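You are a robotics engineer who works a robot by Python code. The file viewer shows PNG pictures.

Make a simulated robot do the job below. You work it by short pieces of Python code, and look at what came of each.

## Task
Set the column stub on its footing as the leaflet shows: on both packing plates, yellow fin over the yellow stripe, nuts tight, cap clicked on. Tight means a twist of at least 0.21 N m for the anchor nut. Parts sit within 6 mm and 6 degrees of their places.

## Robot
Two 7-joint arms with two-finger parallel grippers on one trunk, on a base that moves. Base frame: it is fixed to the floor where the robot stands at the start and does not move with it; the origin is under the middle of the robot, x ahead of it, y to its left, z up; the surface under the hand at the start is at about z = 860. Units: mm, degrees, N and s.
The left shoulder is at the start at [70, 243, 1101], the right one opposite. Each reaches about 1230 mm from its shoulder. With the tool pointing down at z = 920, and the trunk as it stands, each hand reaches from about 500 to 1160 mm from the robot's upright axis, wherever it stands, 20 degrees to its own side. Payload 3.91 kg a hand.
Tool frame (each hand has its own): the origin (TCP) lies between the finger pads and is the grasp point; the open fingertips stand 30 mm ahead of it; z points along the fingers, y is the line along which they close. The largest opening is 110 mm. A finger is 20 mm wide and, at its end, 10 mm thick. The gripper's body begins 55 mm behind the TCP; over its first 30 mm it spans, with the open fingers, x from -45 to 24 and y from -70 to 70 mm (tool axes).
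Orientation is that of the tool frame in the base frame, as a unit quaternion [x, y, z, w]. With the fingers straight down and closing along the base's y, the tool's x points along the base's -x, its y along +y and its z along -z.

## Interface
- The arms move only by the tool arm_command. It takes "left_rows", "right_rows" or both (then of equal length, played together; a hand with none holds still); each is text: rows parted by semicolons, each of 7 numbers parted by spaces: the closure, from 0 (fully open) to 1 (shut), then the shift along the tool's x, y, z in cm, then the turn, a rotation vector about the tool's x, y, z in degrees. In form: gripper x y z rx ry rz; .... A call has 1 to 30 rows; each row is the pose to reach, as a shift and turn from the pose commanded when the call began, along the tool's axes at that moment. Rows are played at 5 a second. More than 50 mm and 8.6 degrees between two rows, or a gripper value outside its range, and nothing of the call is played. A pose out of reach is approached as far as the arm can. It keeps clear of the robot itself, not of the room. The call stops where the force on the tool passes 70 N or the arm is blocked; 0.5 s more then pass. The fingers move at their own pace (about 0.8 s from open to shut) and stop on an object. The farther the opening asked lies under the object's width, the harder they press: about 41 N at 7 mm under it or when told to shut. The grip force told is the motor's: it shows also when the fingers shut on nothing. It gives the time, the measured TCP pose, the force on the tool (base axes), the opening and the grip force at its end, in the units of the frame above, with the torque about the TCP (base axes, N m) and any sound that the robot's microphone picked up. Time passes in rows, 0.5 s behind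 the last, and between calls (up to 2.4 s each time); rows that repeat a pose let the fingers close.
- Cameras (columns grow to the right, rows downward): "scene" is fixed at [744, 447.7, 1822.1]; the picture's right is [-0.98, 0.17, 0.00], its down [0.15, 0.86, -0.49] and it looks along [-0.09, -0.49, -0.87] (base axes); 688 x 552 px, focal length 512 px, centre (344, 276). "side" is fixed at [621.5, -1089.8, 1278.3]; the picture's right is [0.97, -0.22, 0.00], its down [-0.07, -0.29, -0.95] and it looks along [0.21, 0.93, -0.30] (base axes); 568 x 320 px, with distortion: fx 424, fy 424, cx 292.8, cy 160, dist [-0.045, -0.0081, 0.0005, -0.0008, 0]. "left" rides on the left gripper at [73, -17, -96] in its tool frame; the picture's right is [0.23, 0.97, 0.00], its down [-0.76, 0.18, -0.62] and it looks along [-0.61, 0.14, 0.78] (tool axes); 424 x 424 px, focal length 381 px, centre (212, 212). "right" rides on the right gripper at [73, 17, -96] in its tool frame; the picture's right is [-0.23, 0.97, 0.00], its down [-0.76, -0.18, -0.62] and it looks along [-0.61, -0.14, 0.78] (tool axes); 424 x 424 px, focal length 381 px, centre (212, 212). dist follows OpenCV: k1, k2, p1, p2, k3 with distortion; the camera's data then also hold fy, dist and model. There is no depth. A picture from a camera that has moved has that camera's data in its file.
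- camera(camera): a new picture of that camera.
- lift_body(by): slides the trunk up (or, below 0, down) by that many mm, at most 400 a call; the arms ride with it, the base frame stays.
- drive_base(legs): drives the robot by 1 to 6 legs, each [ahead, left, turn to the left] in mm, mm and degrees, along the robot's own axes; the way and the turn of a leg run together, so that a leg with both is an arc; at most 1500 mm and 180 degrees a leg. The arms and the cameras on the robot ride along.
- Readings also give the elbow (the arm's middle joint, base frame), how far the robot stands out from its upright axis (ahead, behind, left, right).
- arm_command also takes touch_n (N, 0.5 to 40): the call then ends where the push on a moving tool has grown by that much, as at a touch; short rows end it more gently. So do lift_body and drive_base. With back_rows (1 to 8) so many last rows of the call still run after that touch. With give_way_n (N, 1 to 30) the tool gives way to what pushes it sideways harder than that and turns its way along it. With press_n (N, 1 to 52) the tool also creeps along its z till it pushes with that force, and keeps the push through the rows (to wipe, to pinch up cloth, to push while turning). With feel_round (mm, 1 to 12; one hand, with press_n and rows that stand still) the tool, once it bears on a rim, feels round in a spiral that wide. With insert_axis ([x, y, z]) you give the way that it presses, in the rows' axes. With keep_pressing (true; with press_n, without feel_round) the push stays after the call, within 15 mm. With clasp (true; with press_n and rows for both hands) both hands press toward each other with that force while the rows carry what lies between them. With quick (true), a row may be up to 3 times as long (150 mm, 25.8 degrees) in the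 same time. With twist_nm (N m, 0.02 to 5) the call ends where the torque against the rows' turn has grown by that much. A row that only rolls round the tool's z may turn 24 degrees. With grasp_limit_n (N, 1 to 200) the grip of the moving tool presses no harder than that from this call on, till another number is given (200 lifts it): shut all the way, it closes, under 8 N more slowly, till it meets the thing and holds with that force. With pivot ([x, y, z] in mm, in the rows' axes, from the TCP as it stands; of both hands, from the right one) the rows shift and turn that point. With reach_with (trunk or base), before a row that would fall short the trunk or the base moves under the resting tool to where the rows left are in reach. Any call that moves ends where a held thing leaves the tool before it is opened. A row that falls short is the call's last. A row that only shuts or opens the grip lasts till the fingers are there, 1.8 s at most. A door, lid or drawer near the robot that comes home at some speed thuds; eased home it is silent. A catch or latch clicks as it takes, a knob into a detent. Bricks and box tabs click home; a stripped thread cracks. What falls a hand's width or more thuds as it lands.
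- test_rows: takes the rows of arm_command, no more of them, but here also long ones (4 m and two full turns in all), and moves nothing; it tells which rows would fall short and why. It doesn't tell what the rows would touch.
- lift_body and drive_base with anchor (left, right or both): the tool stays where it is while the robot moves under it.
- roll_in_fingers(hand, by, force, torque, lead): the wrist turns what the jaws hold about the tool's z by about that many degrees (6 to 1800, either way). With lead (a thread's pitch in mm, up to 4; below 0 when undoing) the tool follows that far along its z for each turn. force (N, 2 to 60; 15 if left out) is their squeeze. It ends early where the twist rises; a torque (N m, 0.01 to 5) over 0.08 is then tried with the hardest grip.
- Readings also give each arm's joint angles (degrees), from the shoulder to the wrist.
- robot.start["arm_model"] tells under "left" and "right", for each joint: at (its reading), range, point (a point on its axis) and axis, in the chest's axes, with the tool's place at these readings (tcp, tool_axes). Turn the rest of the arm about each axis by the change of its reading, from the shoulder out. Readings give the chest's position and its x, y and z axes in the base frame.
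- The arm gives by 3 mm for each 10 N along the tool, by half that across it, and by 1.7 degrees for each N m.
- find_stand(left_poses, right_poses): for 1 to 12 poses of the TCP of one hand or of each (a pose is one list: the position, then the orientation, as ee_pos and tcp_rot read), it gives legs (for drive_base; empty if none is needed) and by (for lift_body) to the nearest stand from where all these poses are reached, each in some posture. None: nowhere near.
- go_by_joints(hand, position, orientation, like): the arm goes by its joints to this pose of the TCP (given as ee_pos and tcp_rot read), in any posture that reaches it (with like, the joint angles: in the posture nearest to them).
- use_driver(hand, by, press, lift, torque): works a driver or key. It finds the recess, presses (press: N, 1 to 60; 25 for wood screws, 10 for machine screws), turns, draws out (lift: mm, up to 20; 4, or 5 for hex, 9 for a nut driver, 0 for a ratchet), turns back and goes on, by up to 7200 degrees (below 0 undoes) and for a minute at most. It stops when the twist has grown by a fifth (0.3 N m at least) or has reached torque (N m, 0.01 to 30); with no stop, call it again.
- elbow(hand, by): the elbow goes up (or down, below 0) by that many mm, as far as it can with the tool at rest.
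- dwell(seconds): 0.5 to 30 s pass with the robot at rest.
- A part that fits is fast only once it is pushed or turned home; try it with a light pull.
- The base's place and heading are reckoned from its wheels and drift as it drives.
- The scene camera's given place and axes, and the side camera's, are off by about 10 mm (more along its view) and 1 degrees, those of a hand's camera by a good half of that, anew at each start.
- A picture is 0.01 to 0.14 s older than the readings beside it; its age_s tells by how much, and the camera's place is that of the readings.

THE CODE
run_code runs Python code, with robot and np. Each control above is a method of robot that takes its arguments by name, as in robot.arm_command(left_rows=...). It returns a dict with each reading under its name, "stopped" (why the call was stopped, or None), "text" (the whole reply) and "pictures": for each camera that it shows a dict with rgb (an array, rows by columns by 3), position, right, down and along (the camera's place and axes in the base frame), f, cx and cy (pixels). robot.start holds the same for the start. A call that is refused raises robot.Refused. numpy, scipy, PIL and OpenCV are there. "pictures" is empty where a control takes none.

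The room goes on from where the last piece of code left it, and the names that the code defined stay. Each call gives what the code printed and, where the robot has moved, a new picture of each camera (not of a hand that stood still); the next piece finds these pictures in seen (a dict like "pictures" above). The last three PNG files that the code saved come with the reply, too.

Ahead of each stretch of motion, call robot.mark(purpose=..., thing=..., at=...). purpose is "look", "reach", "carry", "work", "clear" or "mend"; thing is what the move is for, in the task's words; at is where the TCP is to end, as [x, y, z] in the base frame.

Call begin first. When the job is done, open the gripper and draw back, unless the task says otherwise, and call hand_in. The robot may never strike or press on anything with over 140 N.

Request:
begin()

```text
The code runs in /workdir/runs/start0.
time_s: 0.0
left_ee_pos: [590.5, 249.3, 1247.0]
left_tcp_rot: [-0.001, 1.0, 0.0, -0.001]
left_force: [0.2, -0.5, -0.2]
left_wrist_torque: [-0.01, -0.02, 0.01]
left_gripper_width: 109.8
left_finger_force: 0.0
left_joint angles: [106.6, 53.6, -68.8, 116.4, -64.1, 115.2, -109.5]
left_elbow: [399.6, 655.9, 1213.7]
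right_ee_pos: [739.2, -352.8, 1222.6]
right_tcp_rot: [0.0, 1.0, -0.001, -0.001]
right_force: [-0.7, -0.2, -0.3]
right_wrist_torque: [0.0, 0.03, 0.0]
right_gripper_width: 110.0
right_finger_force: 0.0
right_joint angles: [104.3, 54.2, -74.1, 98.2, -77.0, 115.3, -131.9]
right_elbow: [403.5, -660.4, 1199.0]
trunk travel left (down, up): [-546.0, 394.0]
robot x, y, heading: [-0.1, 2.7, -0.2]
stands out: [806.0, 270.0, 748.0, 752.0]
chest position: [8.9, -0.1, 1100.4]
chest axes: [[1.0, 0.0, -0.0089], [0.0, 1.0, 0.0004], [0.0089, -0.0004, 1.0]]
at 0 s; pictures: scene, right, left, side
```

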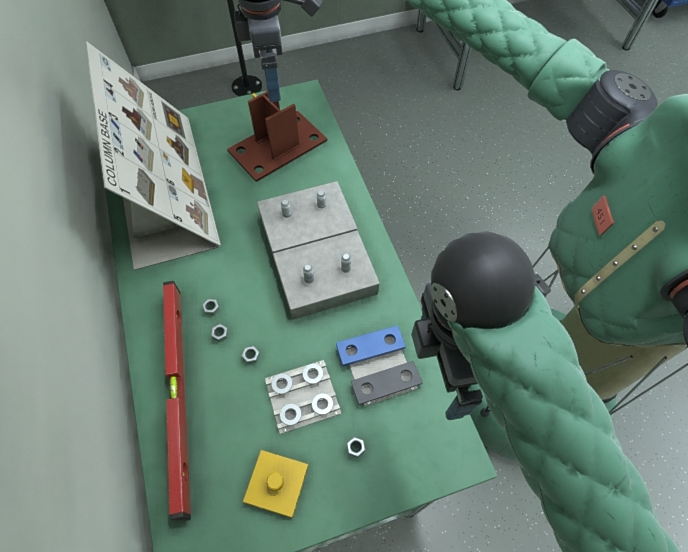

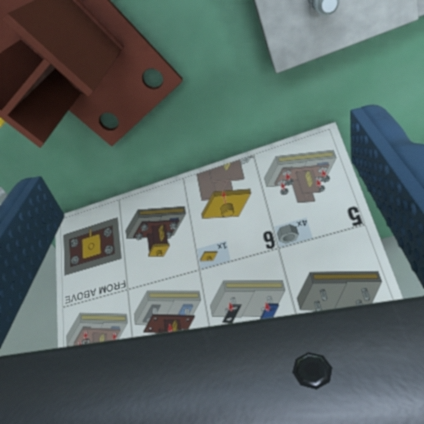

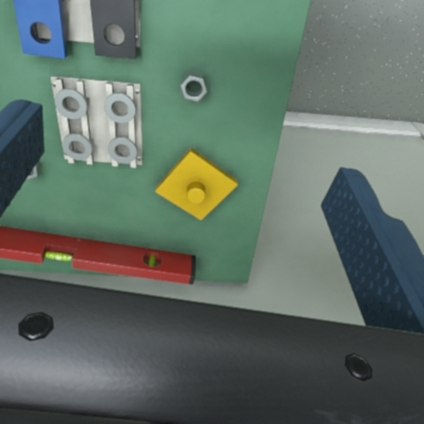

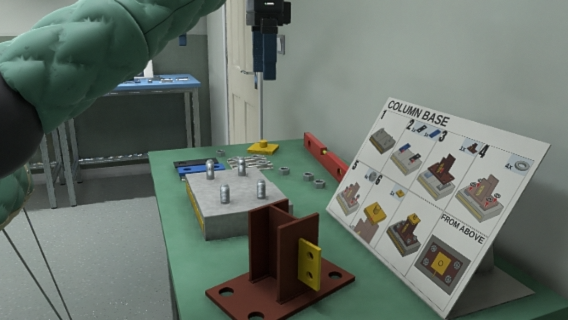

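```python
from PIL import Image
import cv2, os
print(robot.start.keys())
print(robot.start['arm_model'])
P0=robot.start['pictures']
for k,v in P0.items():
    print(k,{a:b for a,b in v.items() if a!='rgb'}, v['rgb'].shape)
def save(img,name,box=None,s=3):
    im=Image.fromarray(np.asarray(img).astype(np.uint8))
    if box: im=im.crop(box)
    im=im.resize((int(im.width*s),int(im.height*s)),Image.LANCZOS)
    im.save(name)
save(P0['right']['rgb'],'a.png',(40,110,424,350),4)
save(P0['side']['rgb'],'b.png',(310,85,560,320),5)
save(P0['scene']['rgb'],'c.png',(70,30,240,270),5)
```

```text
dict_keys(['stopped', 'text', 'time_s', 'left_ee_pos', 'left_tcp_rot', 'left_force', 'left_wrist_torque', 'left_gripper_width', 'left_finger_force', 'left_joint angles', 'left_elbow', 'right_ee_pos', 'right_tcp_rot', 'right_force', 'right_wrist_torque', 'right_gripper_width', 'right_finger_force', 'right_joint angles', 'right_elbow', 'trunk travel left (down, up)', 'robot x, y, heading', 'stands out', 'chest position', 'chest axes', 'pictures', 'arm_model'])
{'left': {'at': [106.64, 53.64, -68.77, 116.37, -64.08, 115.2, -109.5], 'range': [[-66.0, 170.0], [-23.0, 147.0], [-147.0, 147.0], [2.0, 144.0], [-164.0, 164.0], [-115.0, 115.0], [-172.0, 172.0]], 'point': [[60.2, 156.3, 1.2], [60.2, 242.9, 1.2], [152.2, 373.6, 29.5], [389.3, 657.9, 116.7], [465.4, 539.4, 200.7], [565.6, 249.9, 347.0], [566.5, 249.9, 292.0]], 'axis': [[0.0, -1.0, 0.0004], [-0.2949, 0.0003, 0.9555], [-0.5665, -0.8053, -0.1746], [0.5535, -0.215, -0.8046], [-0.2953, 0.8527, -0.431], [0.9423, 0.3343, 0.0157], [-0.0167, 0.0002, 0.9999]], 'slides': [False, False, False, False, False, False, False], 'tcp': [568.8, 249.9, 157.0], 'tool_axes': [[-0.9999, -0.0006, -0.0167], [-0.0006, 1.0, -0.0002], [0.0167, -0.0002, -0.9999]]},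 'right': {'at': [104.31, 54.16, -74.14, 98.16, -77.05, 115.34, -131.94], 'range': [[-66.0, 170.0], [-23.0, 147.0], [-147.0, 147.0], [2.0, 144.0], [-164.0, 164.0], [-115.0, 115.0], [-172.0, 172.0]], 'point': [[60.2, -155.5, 1.3], [60.2, -242.1, 1.4], [152.1, -373.6, 25.7], [391.7, -659.6, 99.7], [511.4, -579.0, 177.5], [714.0, -350.6, 326.0], [715.0, -350.7, 271.1]], 'axis': [[0.0, -1.0, 0.0004], [0.2557, -0.0003, -0.9667], [0.566, -0.8106, 0.15], [-0.4602, -0.1597, 0.8733], [0.5968, 0.6726, 0.4375], [-0.7437, 0.6684, -0.0131], [0.0168, -0.0008, -0.9999]], 'slides': [False, False, False, False, False, False, False], 'tcp': [717.2, -350.8, 136.1], 'tool_axes': [[-0.9999, 0.0, -0.0168], [0.0, 1.0, -0.0008], [0.0168, -0.0008, -0.9999]]}}
scene {'position': array([ 744. ,  447.7, 1822.1]), 'right': array([-0.9849,  0.1729,  0.    ]), 'down': array([ 0.1503,  0.8564, -0.494 ]), 'along': array([-0.0854, -0.4865, -0.8695]), 'f': 512.3, 'cx': 344.0, 'cy': 276.0, 'age_s': 0.083} (552, 688, 3)
right {'position': array([ 665. , -334.4, 1318.9]), 'right': array([ 0.2257,  0.9743, -0.001 ]), 'down': array([ 0.7619, -0.1758,  0.6234]), 'along': array([ 0.6071, -0.1415, -0.7819]), 'f': 381.1, 'cx': 212.0, 'cy': 212.0, 'age_s': 0.036} (424, 424, 3)
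left {'position': array([ 519.6,  232.1, 1343.4]), 'right': array([-0.228 ,  0.9737,  0.0011]), 'down': array([0.7626, 0.1778, 0.6219]), 'along': array([ 0.6053,  0.1426, -0.7831]), 'f': 381.1, 'cx': 212.0, 'cy': 212.0, 'age_s': 0.031} (424, 424, 3)
side {'position': array([  621.5, -1089.8,  1278.3]), 'right': array([ 0.975 , -0.2223,  0.    ]), 'down': array([-0.0663, -0.2909, -0.9545]), 'along': array([ 0.2121,  0.9306, -0.2983]), 'f': 424.0, 'cx': 292.8, 'cy': 160.0, 'fy': 424.0, 'dist': array([-0.045 , -0.0081,  0.0005, -0.0008,  0.    ]), 'model': 'radial', 'age_s': 0.047} (320, 568, 3)
at 0 s; pictures: a.png, b.png, c.png
```

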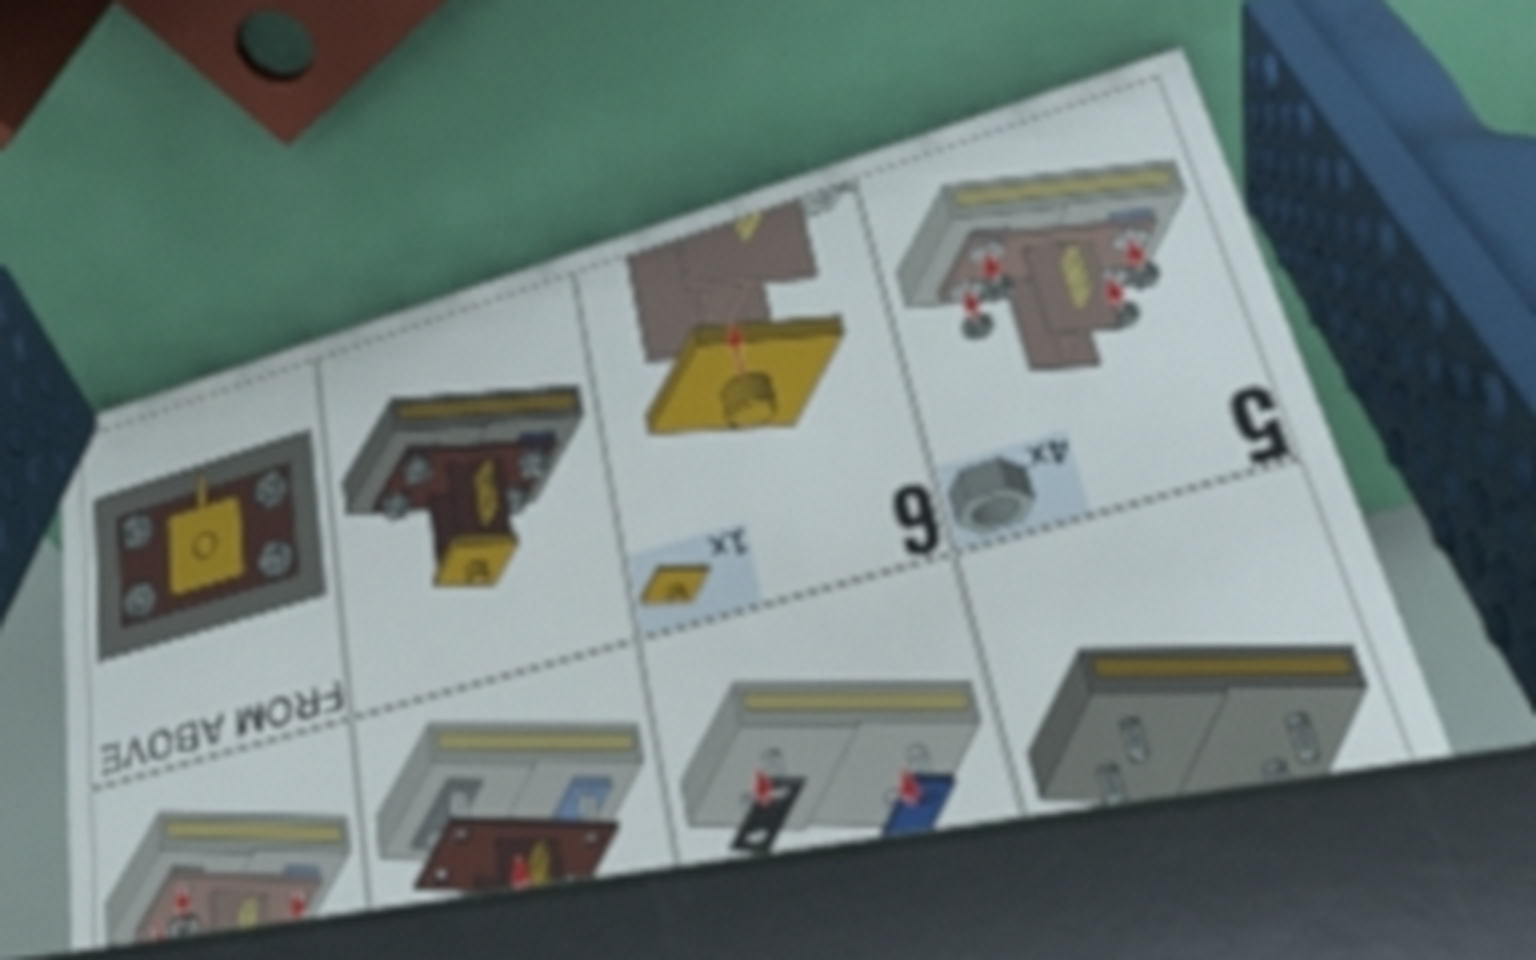

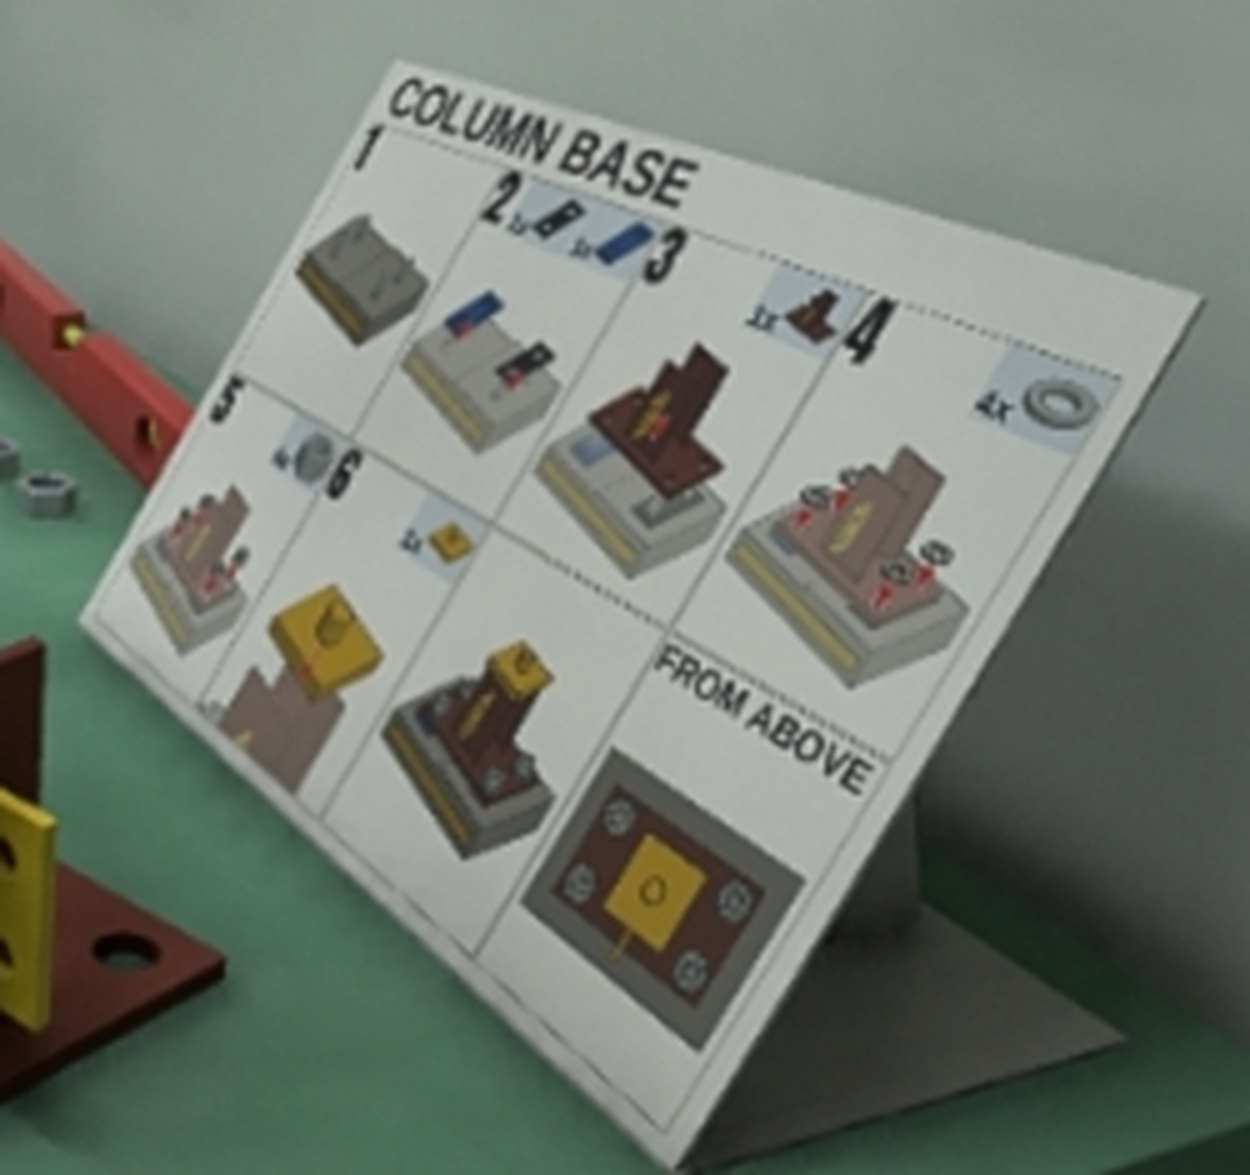

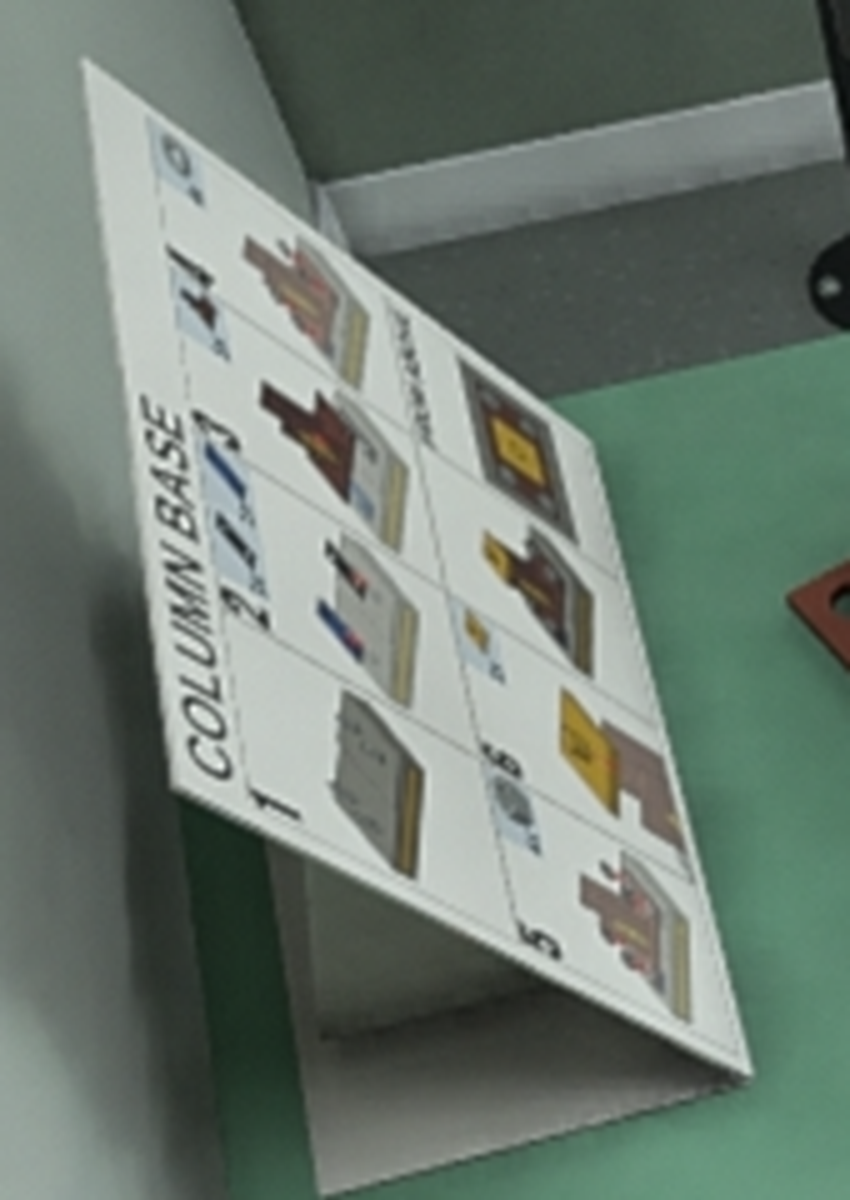

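```python
def shot(cam,n=6):
    ims=[];
    for i in range(n):
        r=robot.camera(camera=cam); p=r['pictures'][cam]; ims.append(p['rgb'].astype(float))
    p=dict(p); p['rgb']=np.clip(np.mean(ims,0),0,255).astype(np.uint8); return p
S0={c:shot(c) for c in ['scene','side','left','right']}
print(robot.camera(camera='scene')['text'])
save(S0['scene']['rgb'],'a.png',(190,280,440,530),5)
save(S0['scene']['rgb'],'b.png',(210,70,400,330),5)
save(S0['side']['rgb'],'c.png',(160,125,370,320),6)
```

```text
taken
at 0 s; pictures: a.png, b.png, c.png
```

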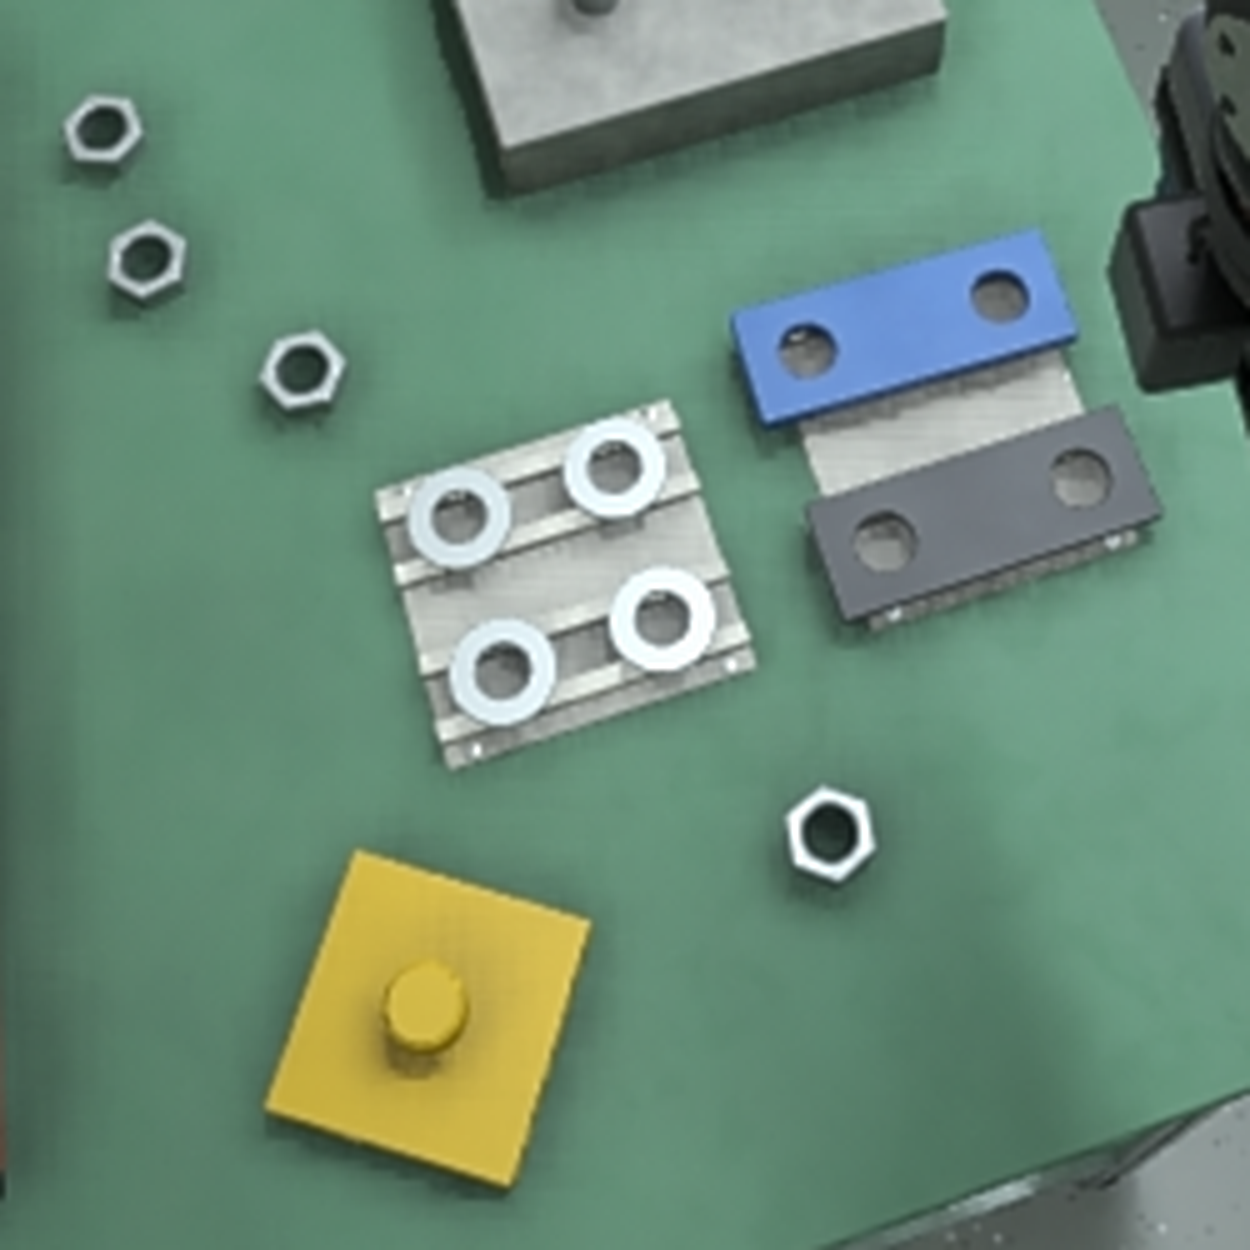

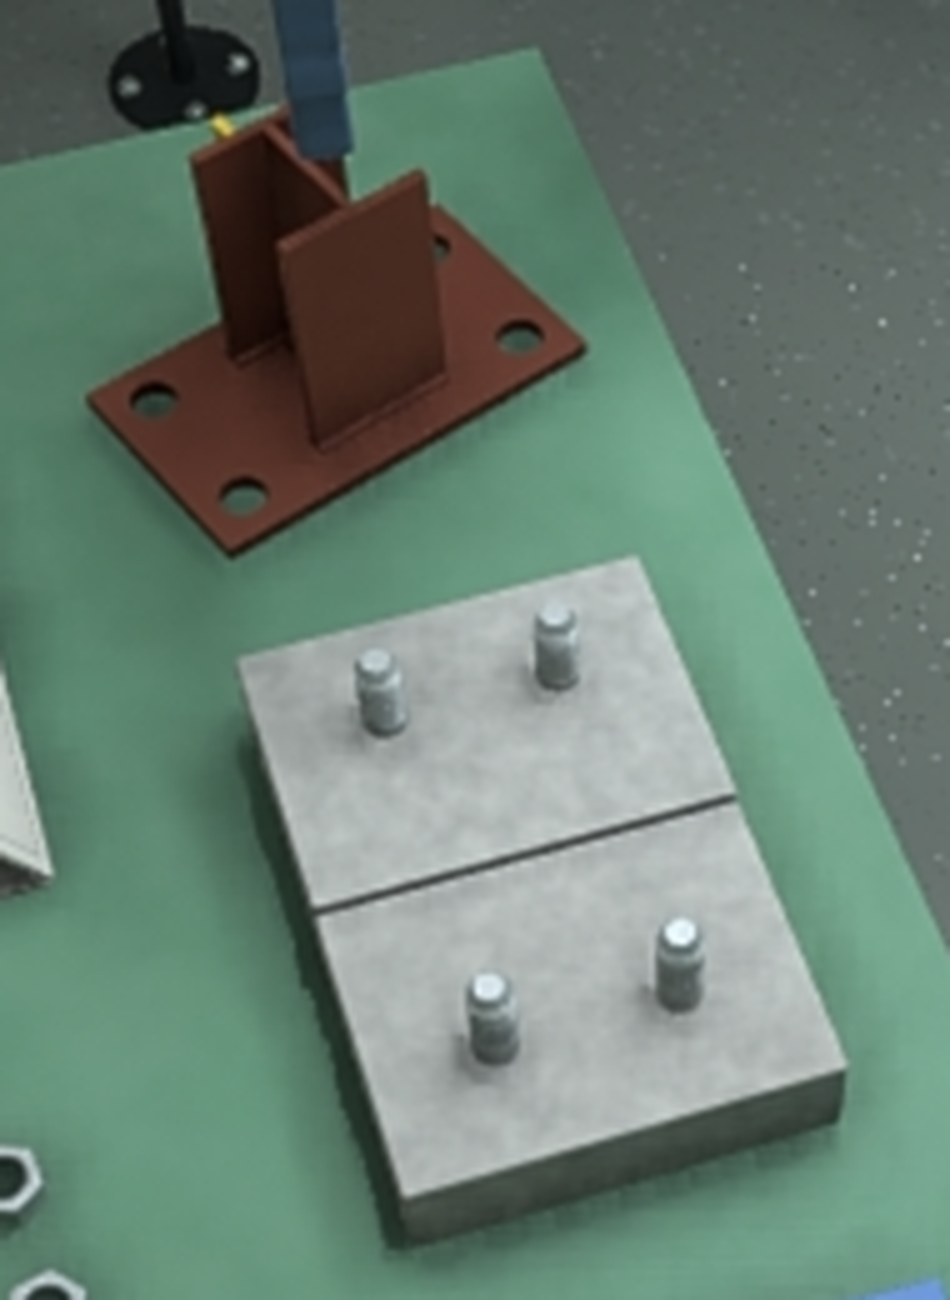

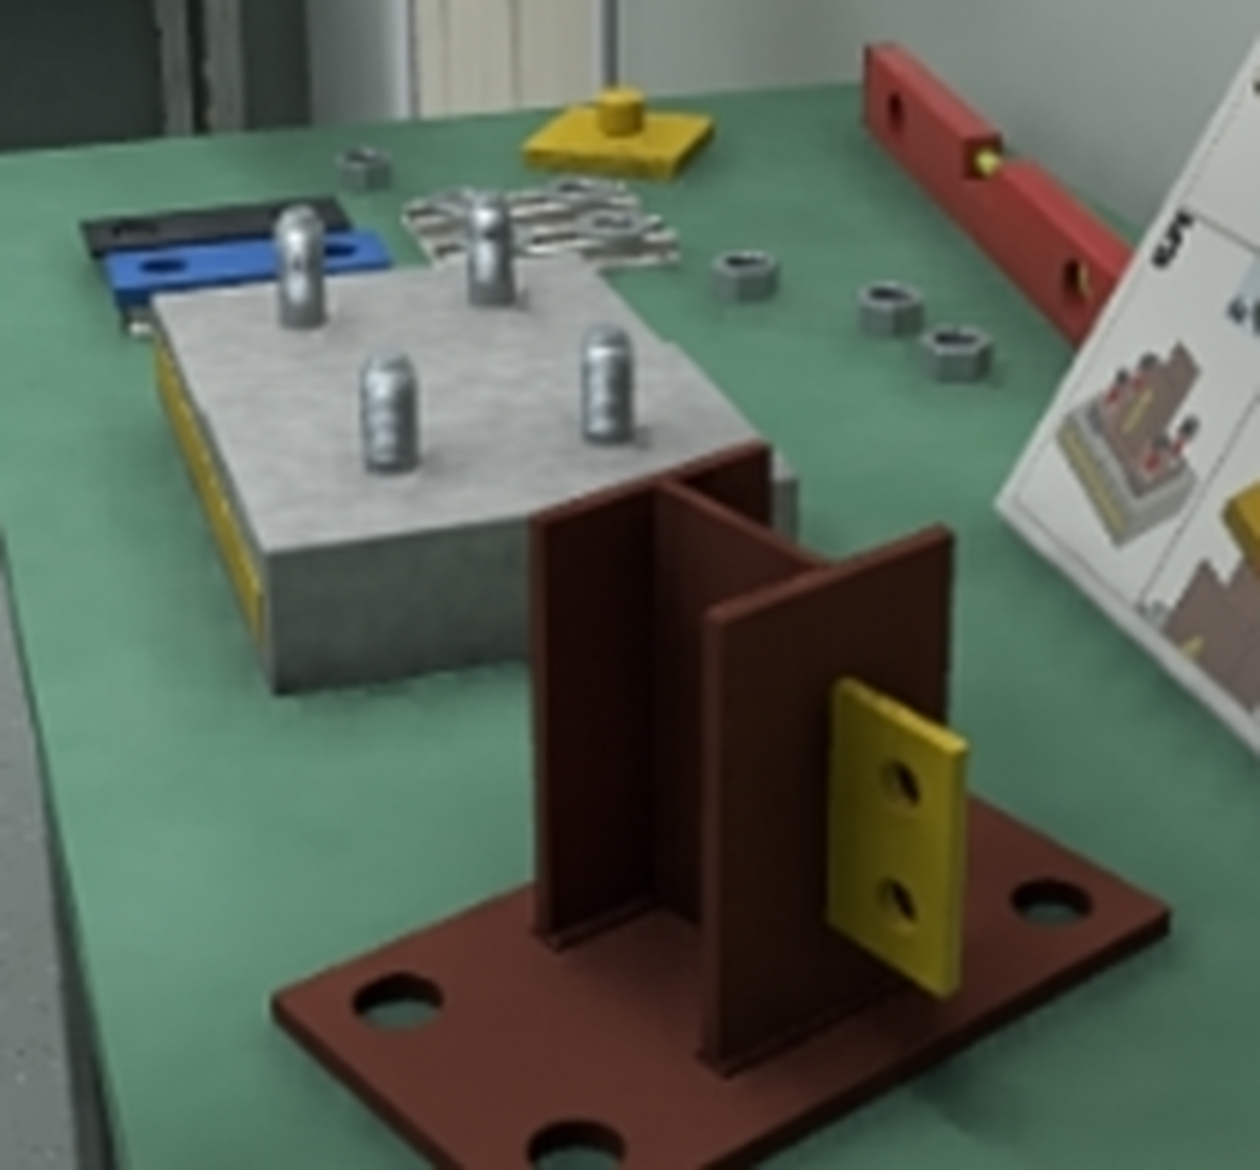

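```python
save(S0['left']['rgb'],'a.png',(0,0,260,260),5)
save(S0['right']['rgb'],'b.png',(0,0,424,200),3.5)
# rectified leaflet from right camera
src=np.float32([[40+98/4,110+411/4],[40+1183/4,110+48/4],[40+1450/4,110+755/4],[40+72/4,110+950/4]])
im=Image.fromarray(S0['right']['rgb']).crop((40,110,424,350)).rotate(180).resize((1536,960),Image.BICUBIC); im.save('c.png')
```

```text
at 0 s; pictures: a.png, b.png, c.png
```

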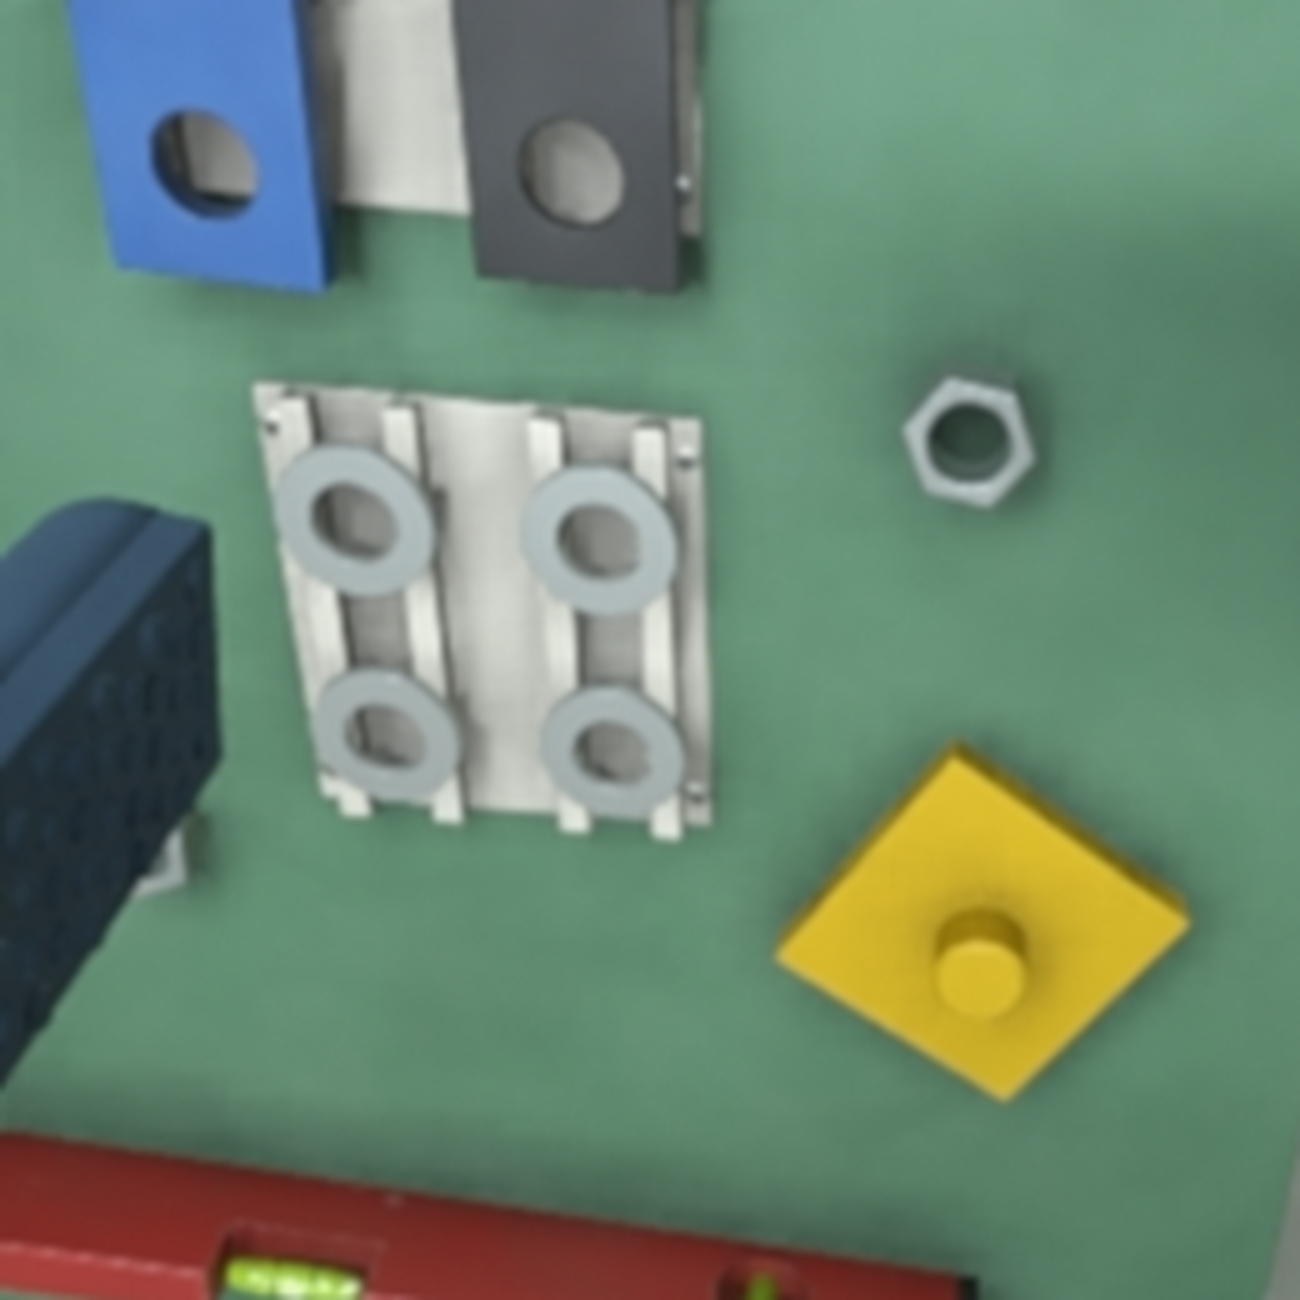

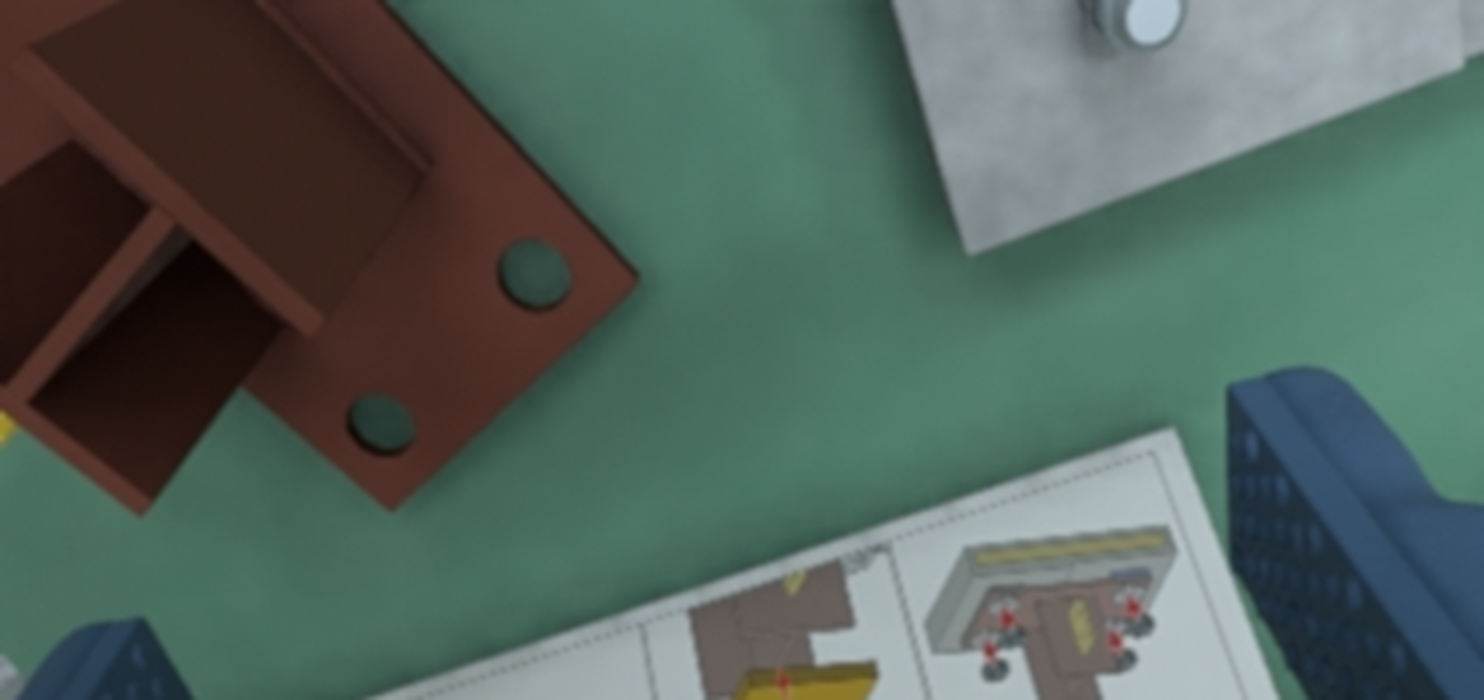

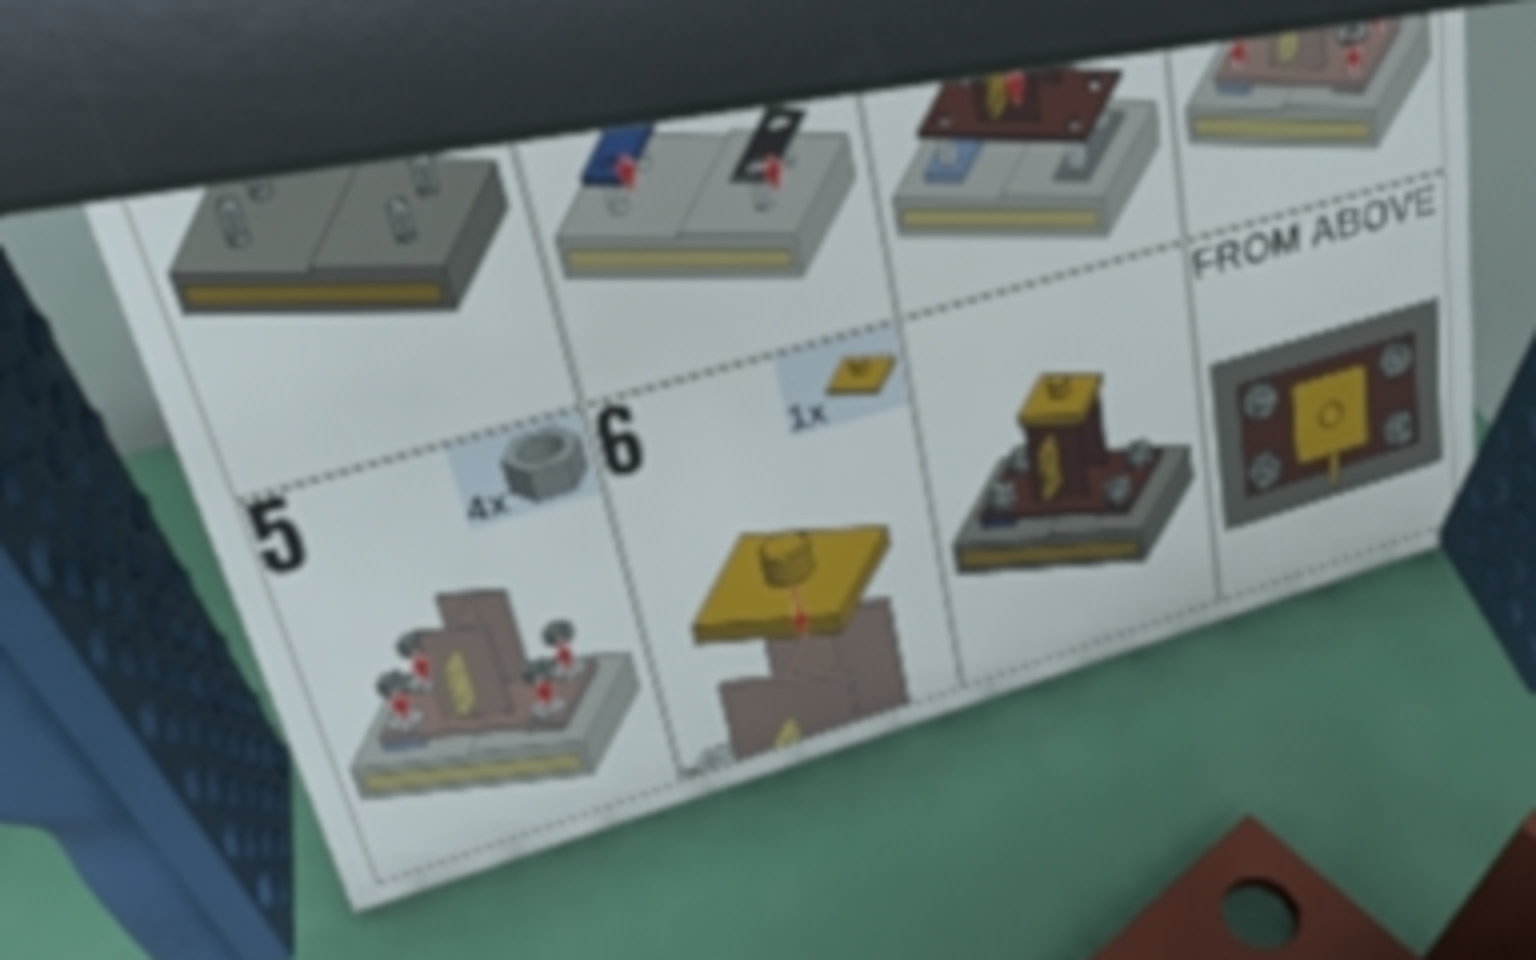

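```python
from scipy.spatial.transform import Rotation as Ro, Slerp
from scipy.optimize import least_squares
np.set_printoptions(precision=2,suppress=True,linewidth=160)
def camR(p):
    M=np.array([p['right'],p['down'],p['along']],float).T
    u,s,vt=np.linalg.svd(M); return u@vt
def projC(C,Rm,p,X):
    x=(np.atleast_2d(X)-C)@Rm
    a=x[:,0]/x[:,2]; b=x[:,1]/x[:,2]
    if 'dist' in p:
        k1,k2,p1,p2,k3=p['dist']; r2=a*a+b*b; d=1+k1*r2+k2*r2*r2
        a,b=a*d+2*p1*a*b+p2*(r2+2*a*a), b*d+p1*(r2+2*b*b)+2*p2*a*b
    return np.c_[p['f']*a+p['cx'],p.get('fy',p['f'])*b+p['cy']]
def U(o,s,d): return {k:(o[0]+v[0]/s,o[1]+v[1]/s) for k,v in d.items()}
obs0={}
obs0['scene']={**U((190,280),5,dict(n1=(103,128),n2=(147,259),n3=(302,370),n4=(830,834),wFR=(459,517),wNR=(614,468),wFL=(502,671),wNL=(662,619),bF=(807,350),bN=(1000,296),kF=(885,541),kN=(1081,479),
 bcFR=(731,315),bcNR=(1036,229),bcNL=(1079,334),bcFL=(766,423),kcFR=(806,503),kcNR=(1116,405),kcNL=(1163,516),kcFL=(845,620),c1=(357,850),c2=(591,922),c3=(511,1186),c4=(265,1108),knob=(427,1005))),
 **U((210,70),5,dict(sFR=(375,661),sNR=(553,614),sFL=(489,987),sNL=(680,932),fFR=(238,662),fNR=(636,556),fNL=(847,1066),fFL=(404,1199),fmid=(313,908),p1=(87,399),p2=(231,550),p3=(586,343),h1=(153,399),h2=(244,495),h3=(519,336),t1=(191,155),t2=(283,250),t3=(426,176)))}
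obs0['side']=U((160,125),6,dict(sNL=(299,211),sFL=(489,197),sNR=(388,359),sFR=(607,332),fNL=(153,298),fNR=(268,555),fFL=(580,256),fFR=(797,478),h3=(398,998),h1=(1052,898),p3=(272,1000),p1=(1170,908),t3=(530,517),t2=(760,441),t1=(953,533),n1=(956,339),n2=(890,294),n3=(745,262),n4=(364,156),knob=(621,94),bN=(163,264),bcNR=(114,290),bcFR=(390,260),kcNL=(80,222),kcFL=(335,197),c1=(675,160),c2=(524,148),c4=(714,117)))
obs0['left']=U((0,0),5,dict(bF=(205,164),kF=(571,172),wNR=(356,521),wNL=(600,540),wFR=(387,735),wFL=(613,751),n4=(969,442),c2=(952,752),c3=(1191,922),c4=(1004,1103),c1=(775,958),knob=(981,977),bcFR=(116,267),bcFL=(325,292),kcFR=(477,275),kcFL=(680,294)))
obs0['right']=U((0,0),3.5,dict(sFR=(1151,16),fFR=(970,256),fmid=(1466,66),p2=(637,281),p1=(391,512),h2=(534,274),h1=(381,424),t1=(143,518),t2=(323,322)))
names=sorted({k for c in obs0 for k in obs0[c] if sum(k in obs0[d] for d in obs0)>=2})
cams=list(obs0)
def ray0(p,uv,z):
    d=camR(p)@np.array([(uv[0]-p['cx'])/p['f'],(uv[1]-p['cy'])/p['f'],1]); return p['position']+d*(z-p['position'][2])/d[2]
x0=np.r_[np.zeros(24),np.concatenate([ray0(S0['scene'],obs0['scene'][k],880) for k in names])]
def res(x):
    r=[]
    for i,c in enumerate(cams):
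        d=x[6*i:6*i+6]; p=S0[c]
        C=p['position']+d[:3]; Rm=Ro.from_rotvec(np.radians(d[3:])).as_matrix()@camR(p)
        sg=(7,0.7) if i<2 else (3.5,0.35)
        r+=list(d[:3]/sg[0])+list(d[3:]/sg[1])
        for k,uv in obs0[c].items():
            if k in names:
                j=names.index(k); r+=list((projC(C,Rm,p,x[24+3*j:27+3*j])[0]-uv)/0.4)
    return np.array(r)
s=least_squares(res,x0,loss='soft_l1')
print(s.cost); print(s.x[:24].reshape(4,6))
PT={k:s.x[24+3*j:27+3*j] for j,k in enumerate(names)}
for k in PT: print(k,PT[k])
```

```text
15.704043026206783
[[ 0.4  -6.61  0.07 -0.58 -0.14 -0.36]
 [-1.95 -3.26 10.31 -1.12 -1.13  0.05]
 [-0.98  0.36  1.03  0.06  0.15  0.11]
 [ 1.42  1.78 -3.44  0.23  0.   -0.04]]
bF [666.57  72.04 885.05]
bN [587.61  63.94 886.57]
bcFL [687.86  99.   887.65]
bcFR [693.22  52.22 887.15]
bcNR [566.33  37.38 884.34]
c1 [859.68 226.41 876.24]
c2 [780.75 264.92 873.74]
c3 [819.16 344.56 875.94]
c4 [898.5  305.43 876.97]
fFL [771.28 -23.26 910.71]
fFR [ 810.19 -296.17  920.48]
fNL [585.61 -50.2  911.27]
fNR [ 625.59 -324.39  919.46]
fmid [ 790.24 -159.6   920.78]
h1 [ 837.79 -501.64  878.47]
h2 [ 799.57 -432.26  877.62]
h3 [ 652.61 -512.8   877.61]
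kF [651.32 150.67 878.74]
kcFL [672.34 177.74 879.2 ]
kcFR [678.15 131.52 881.52]
kcNL [545.48 159.6  877.83]
knob [838.48 285.88 896.6 ]
n1 [932.87 -77.48 881.55]
n2 [918.64 -15.43 881.24]
n3 [861.8   42.52 880.1 ]
n4 [692.13 251.56 877.57]
p1 [ 870.79 -511.43  877.42]
p2 [ 809.71 -400.14  876.47]
p3 [ 619.82 -504.2   875.19]
sFL [724.93 -84.1  960.29]
sFR [ 748.97 -251.48  962.11]
sNL [646.64 -94.8  961.57]
sNR [ 670.69 -263.52  961.42]
t1 [ 797.4  -522.46 1006.62]
t2 [ 760.2  -455.42 1005.76]
t3 [ 691.81 -491.43 1004.96]
wFL [800.07 172.83 876.89]
wFR [808.67 112.08 877.83]
wNL [738.94 164.3  877.24]
wNR [747.82 103.4  877.75]
at 0 s; pictures: none, as the robot has not moved
```

```python
def gam(im,g=0.55): return (255*(np.asarray(im)/255.)**g).astype(np.uint8)
save(gam(S0['side']['rgb']),'a.png',(225,0,315,100),10)
save(gam(S0['scene']['rgb']),'b.png',(395,230,535,430),6)
save(gam(S0['scene']['rgb']),'c.png',(215,0,335,120),9)
```

```text
at 0 s; pictures: a.png, b.png, c.png
```

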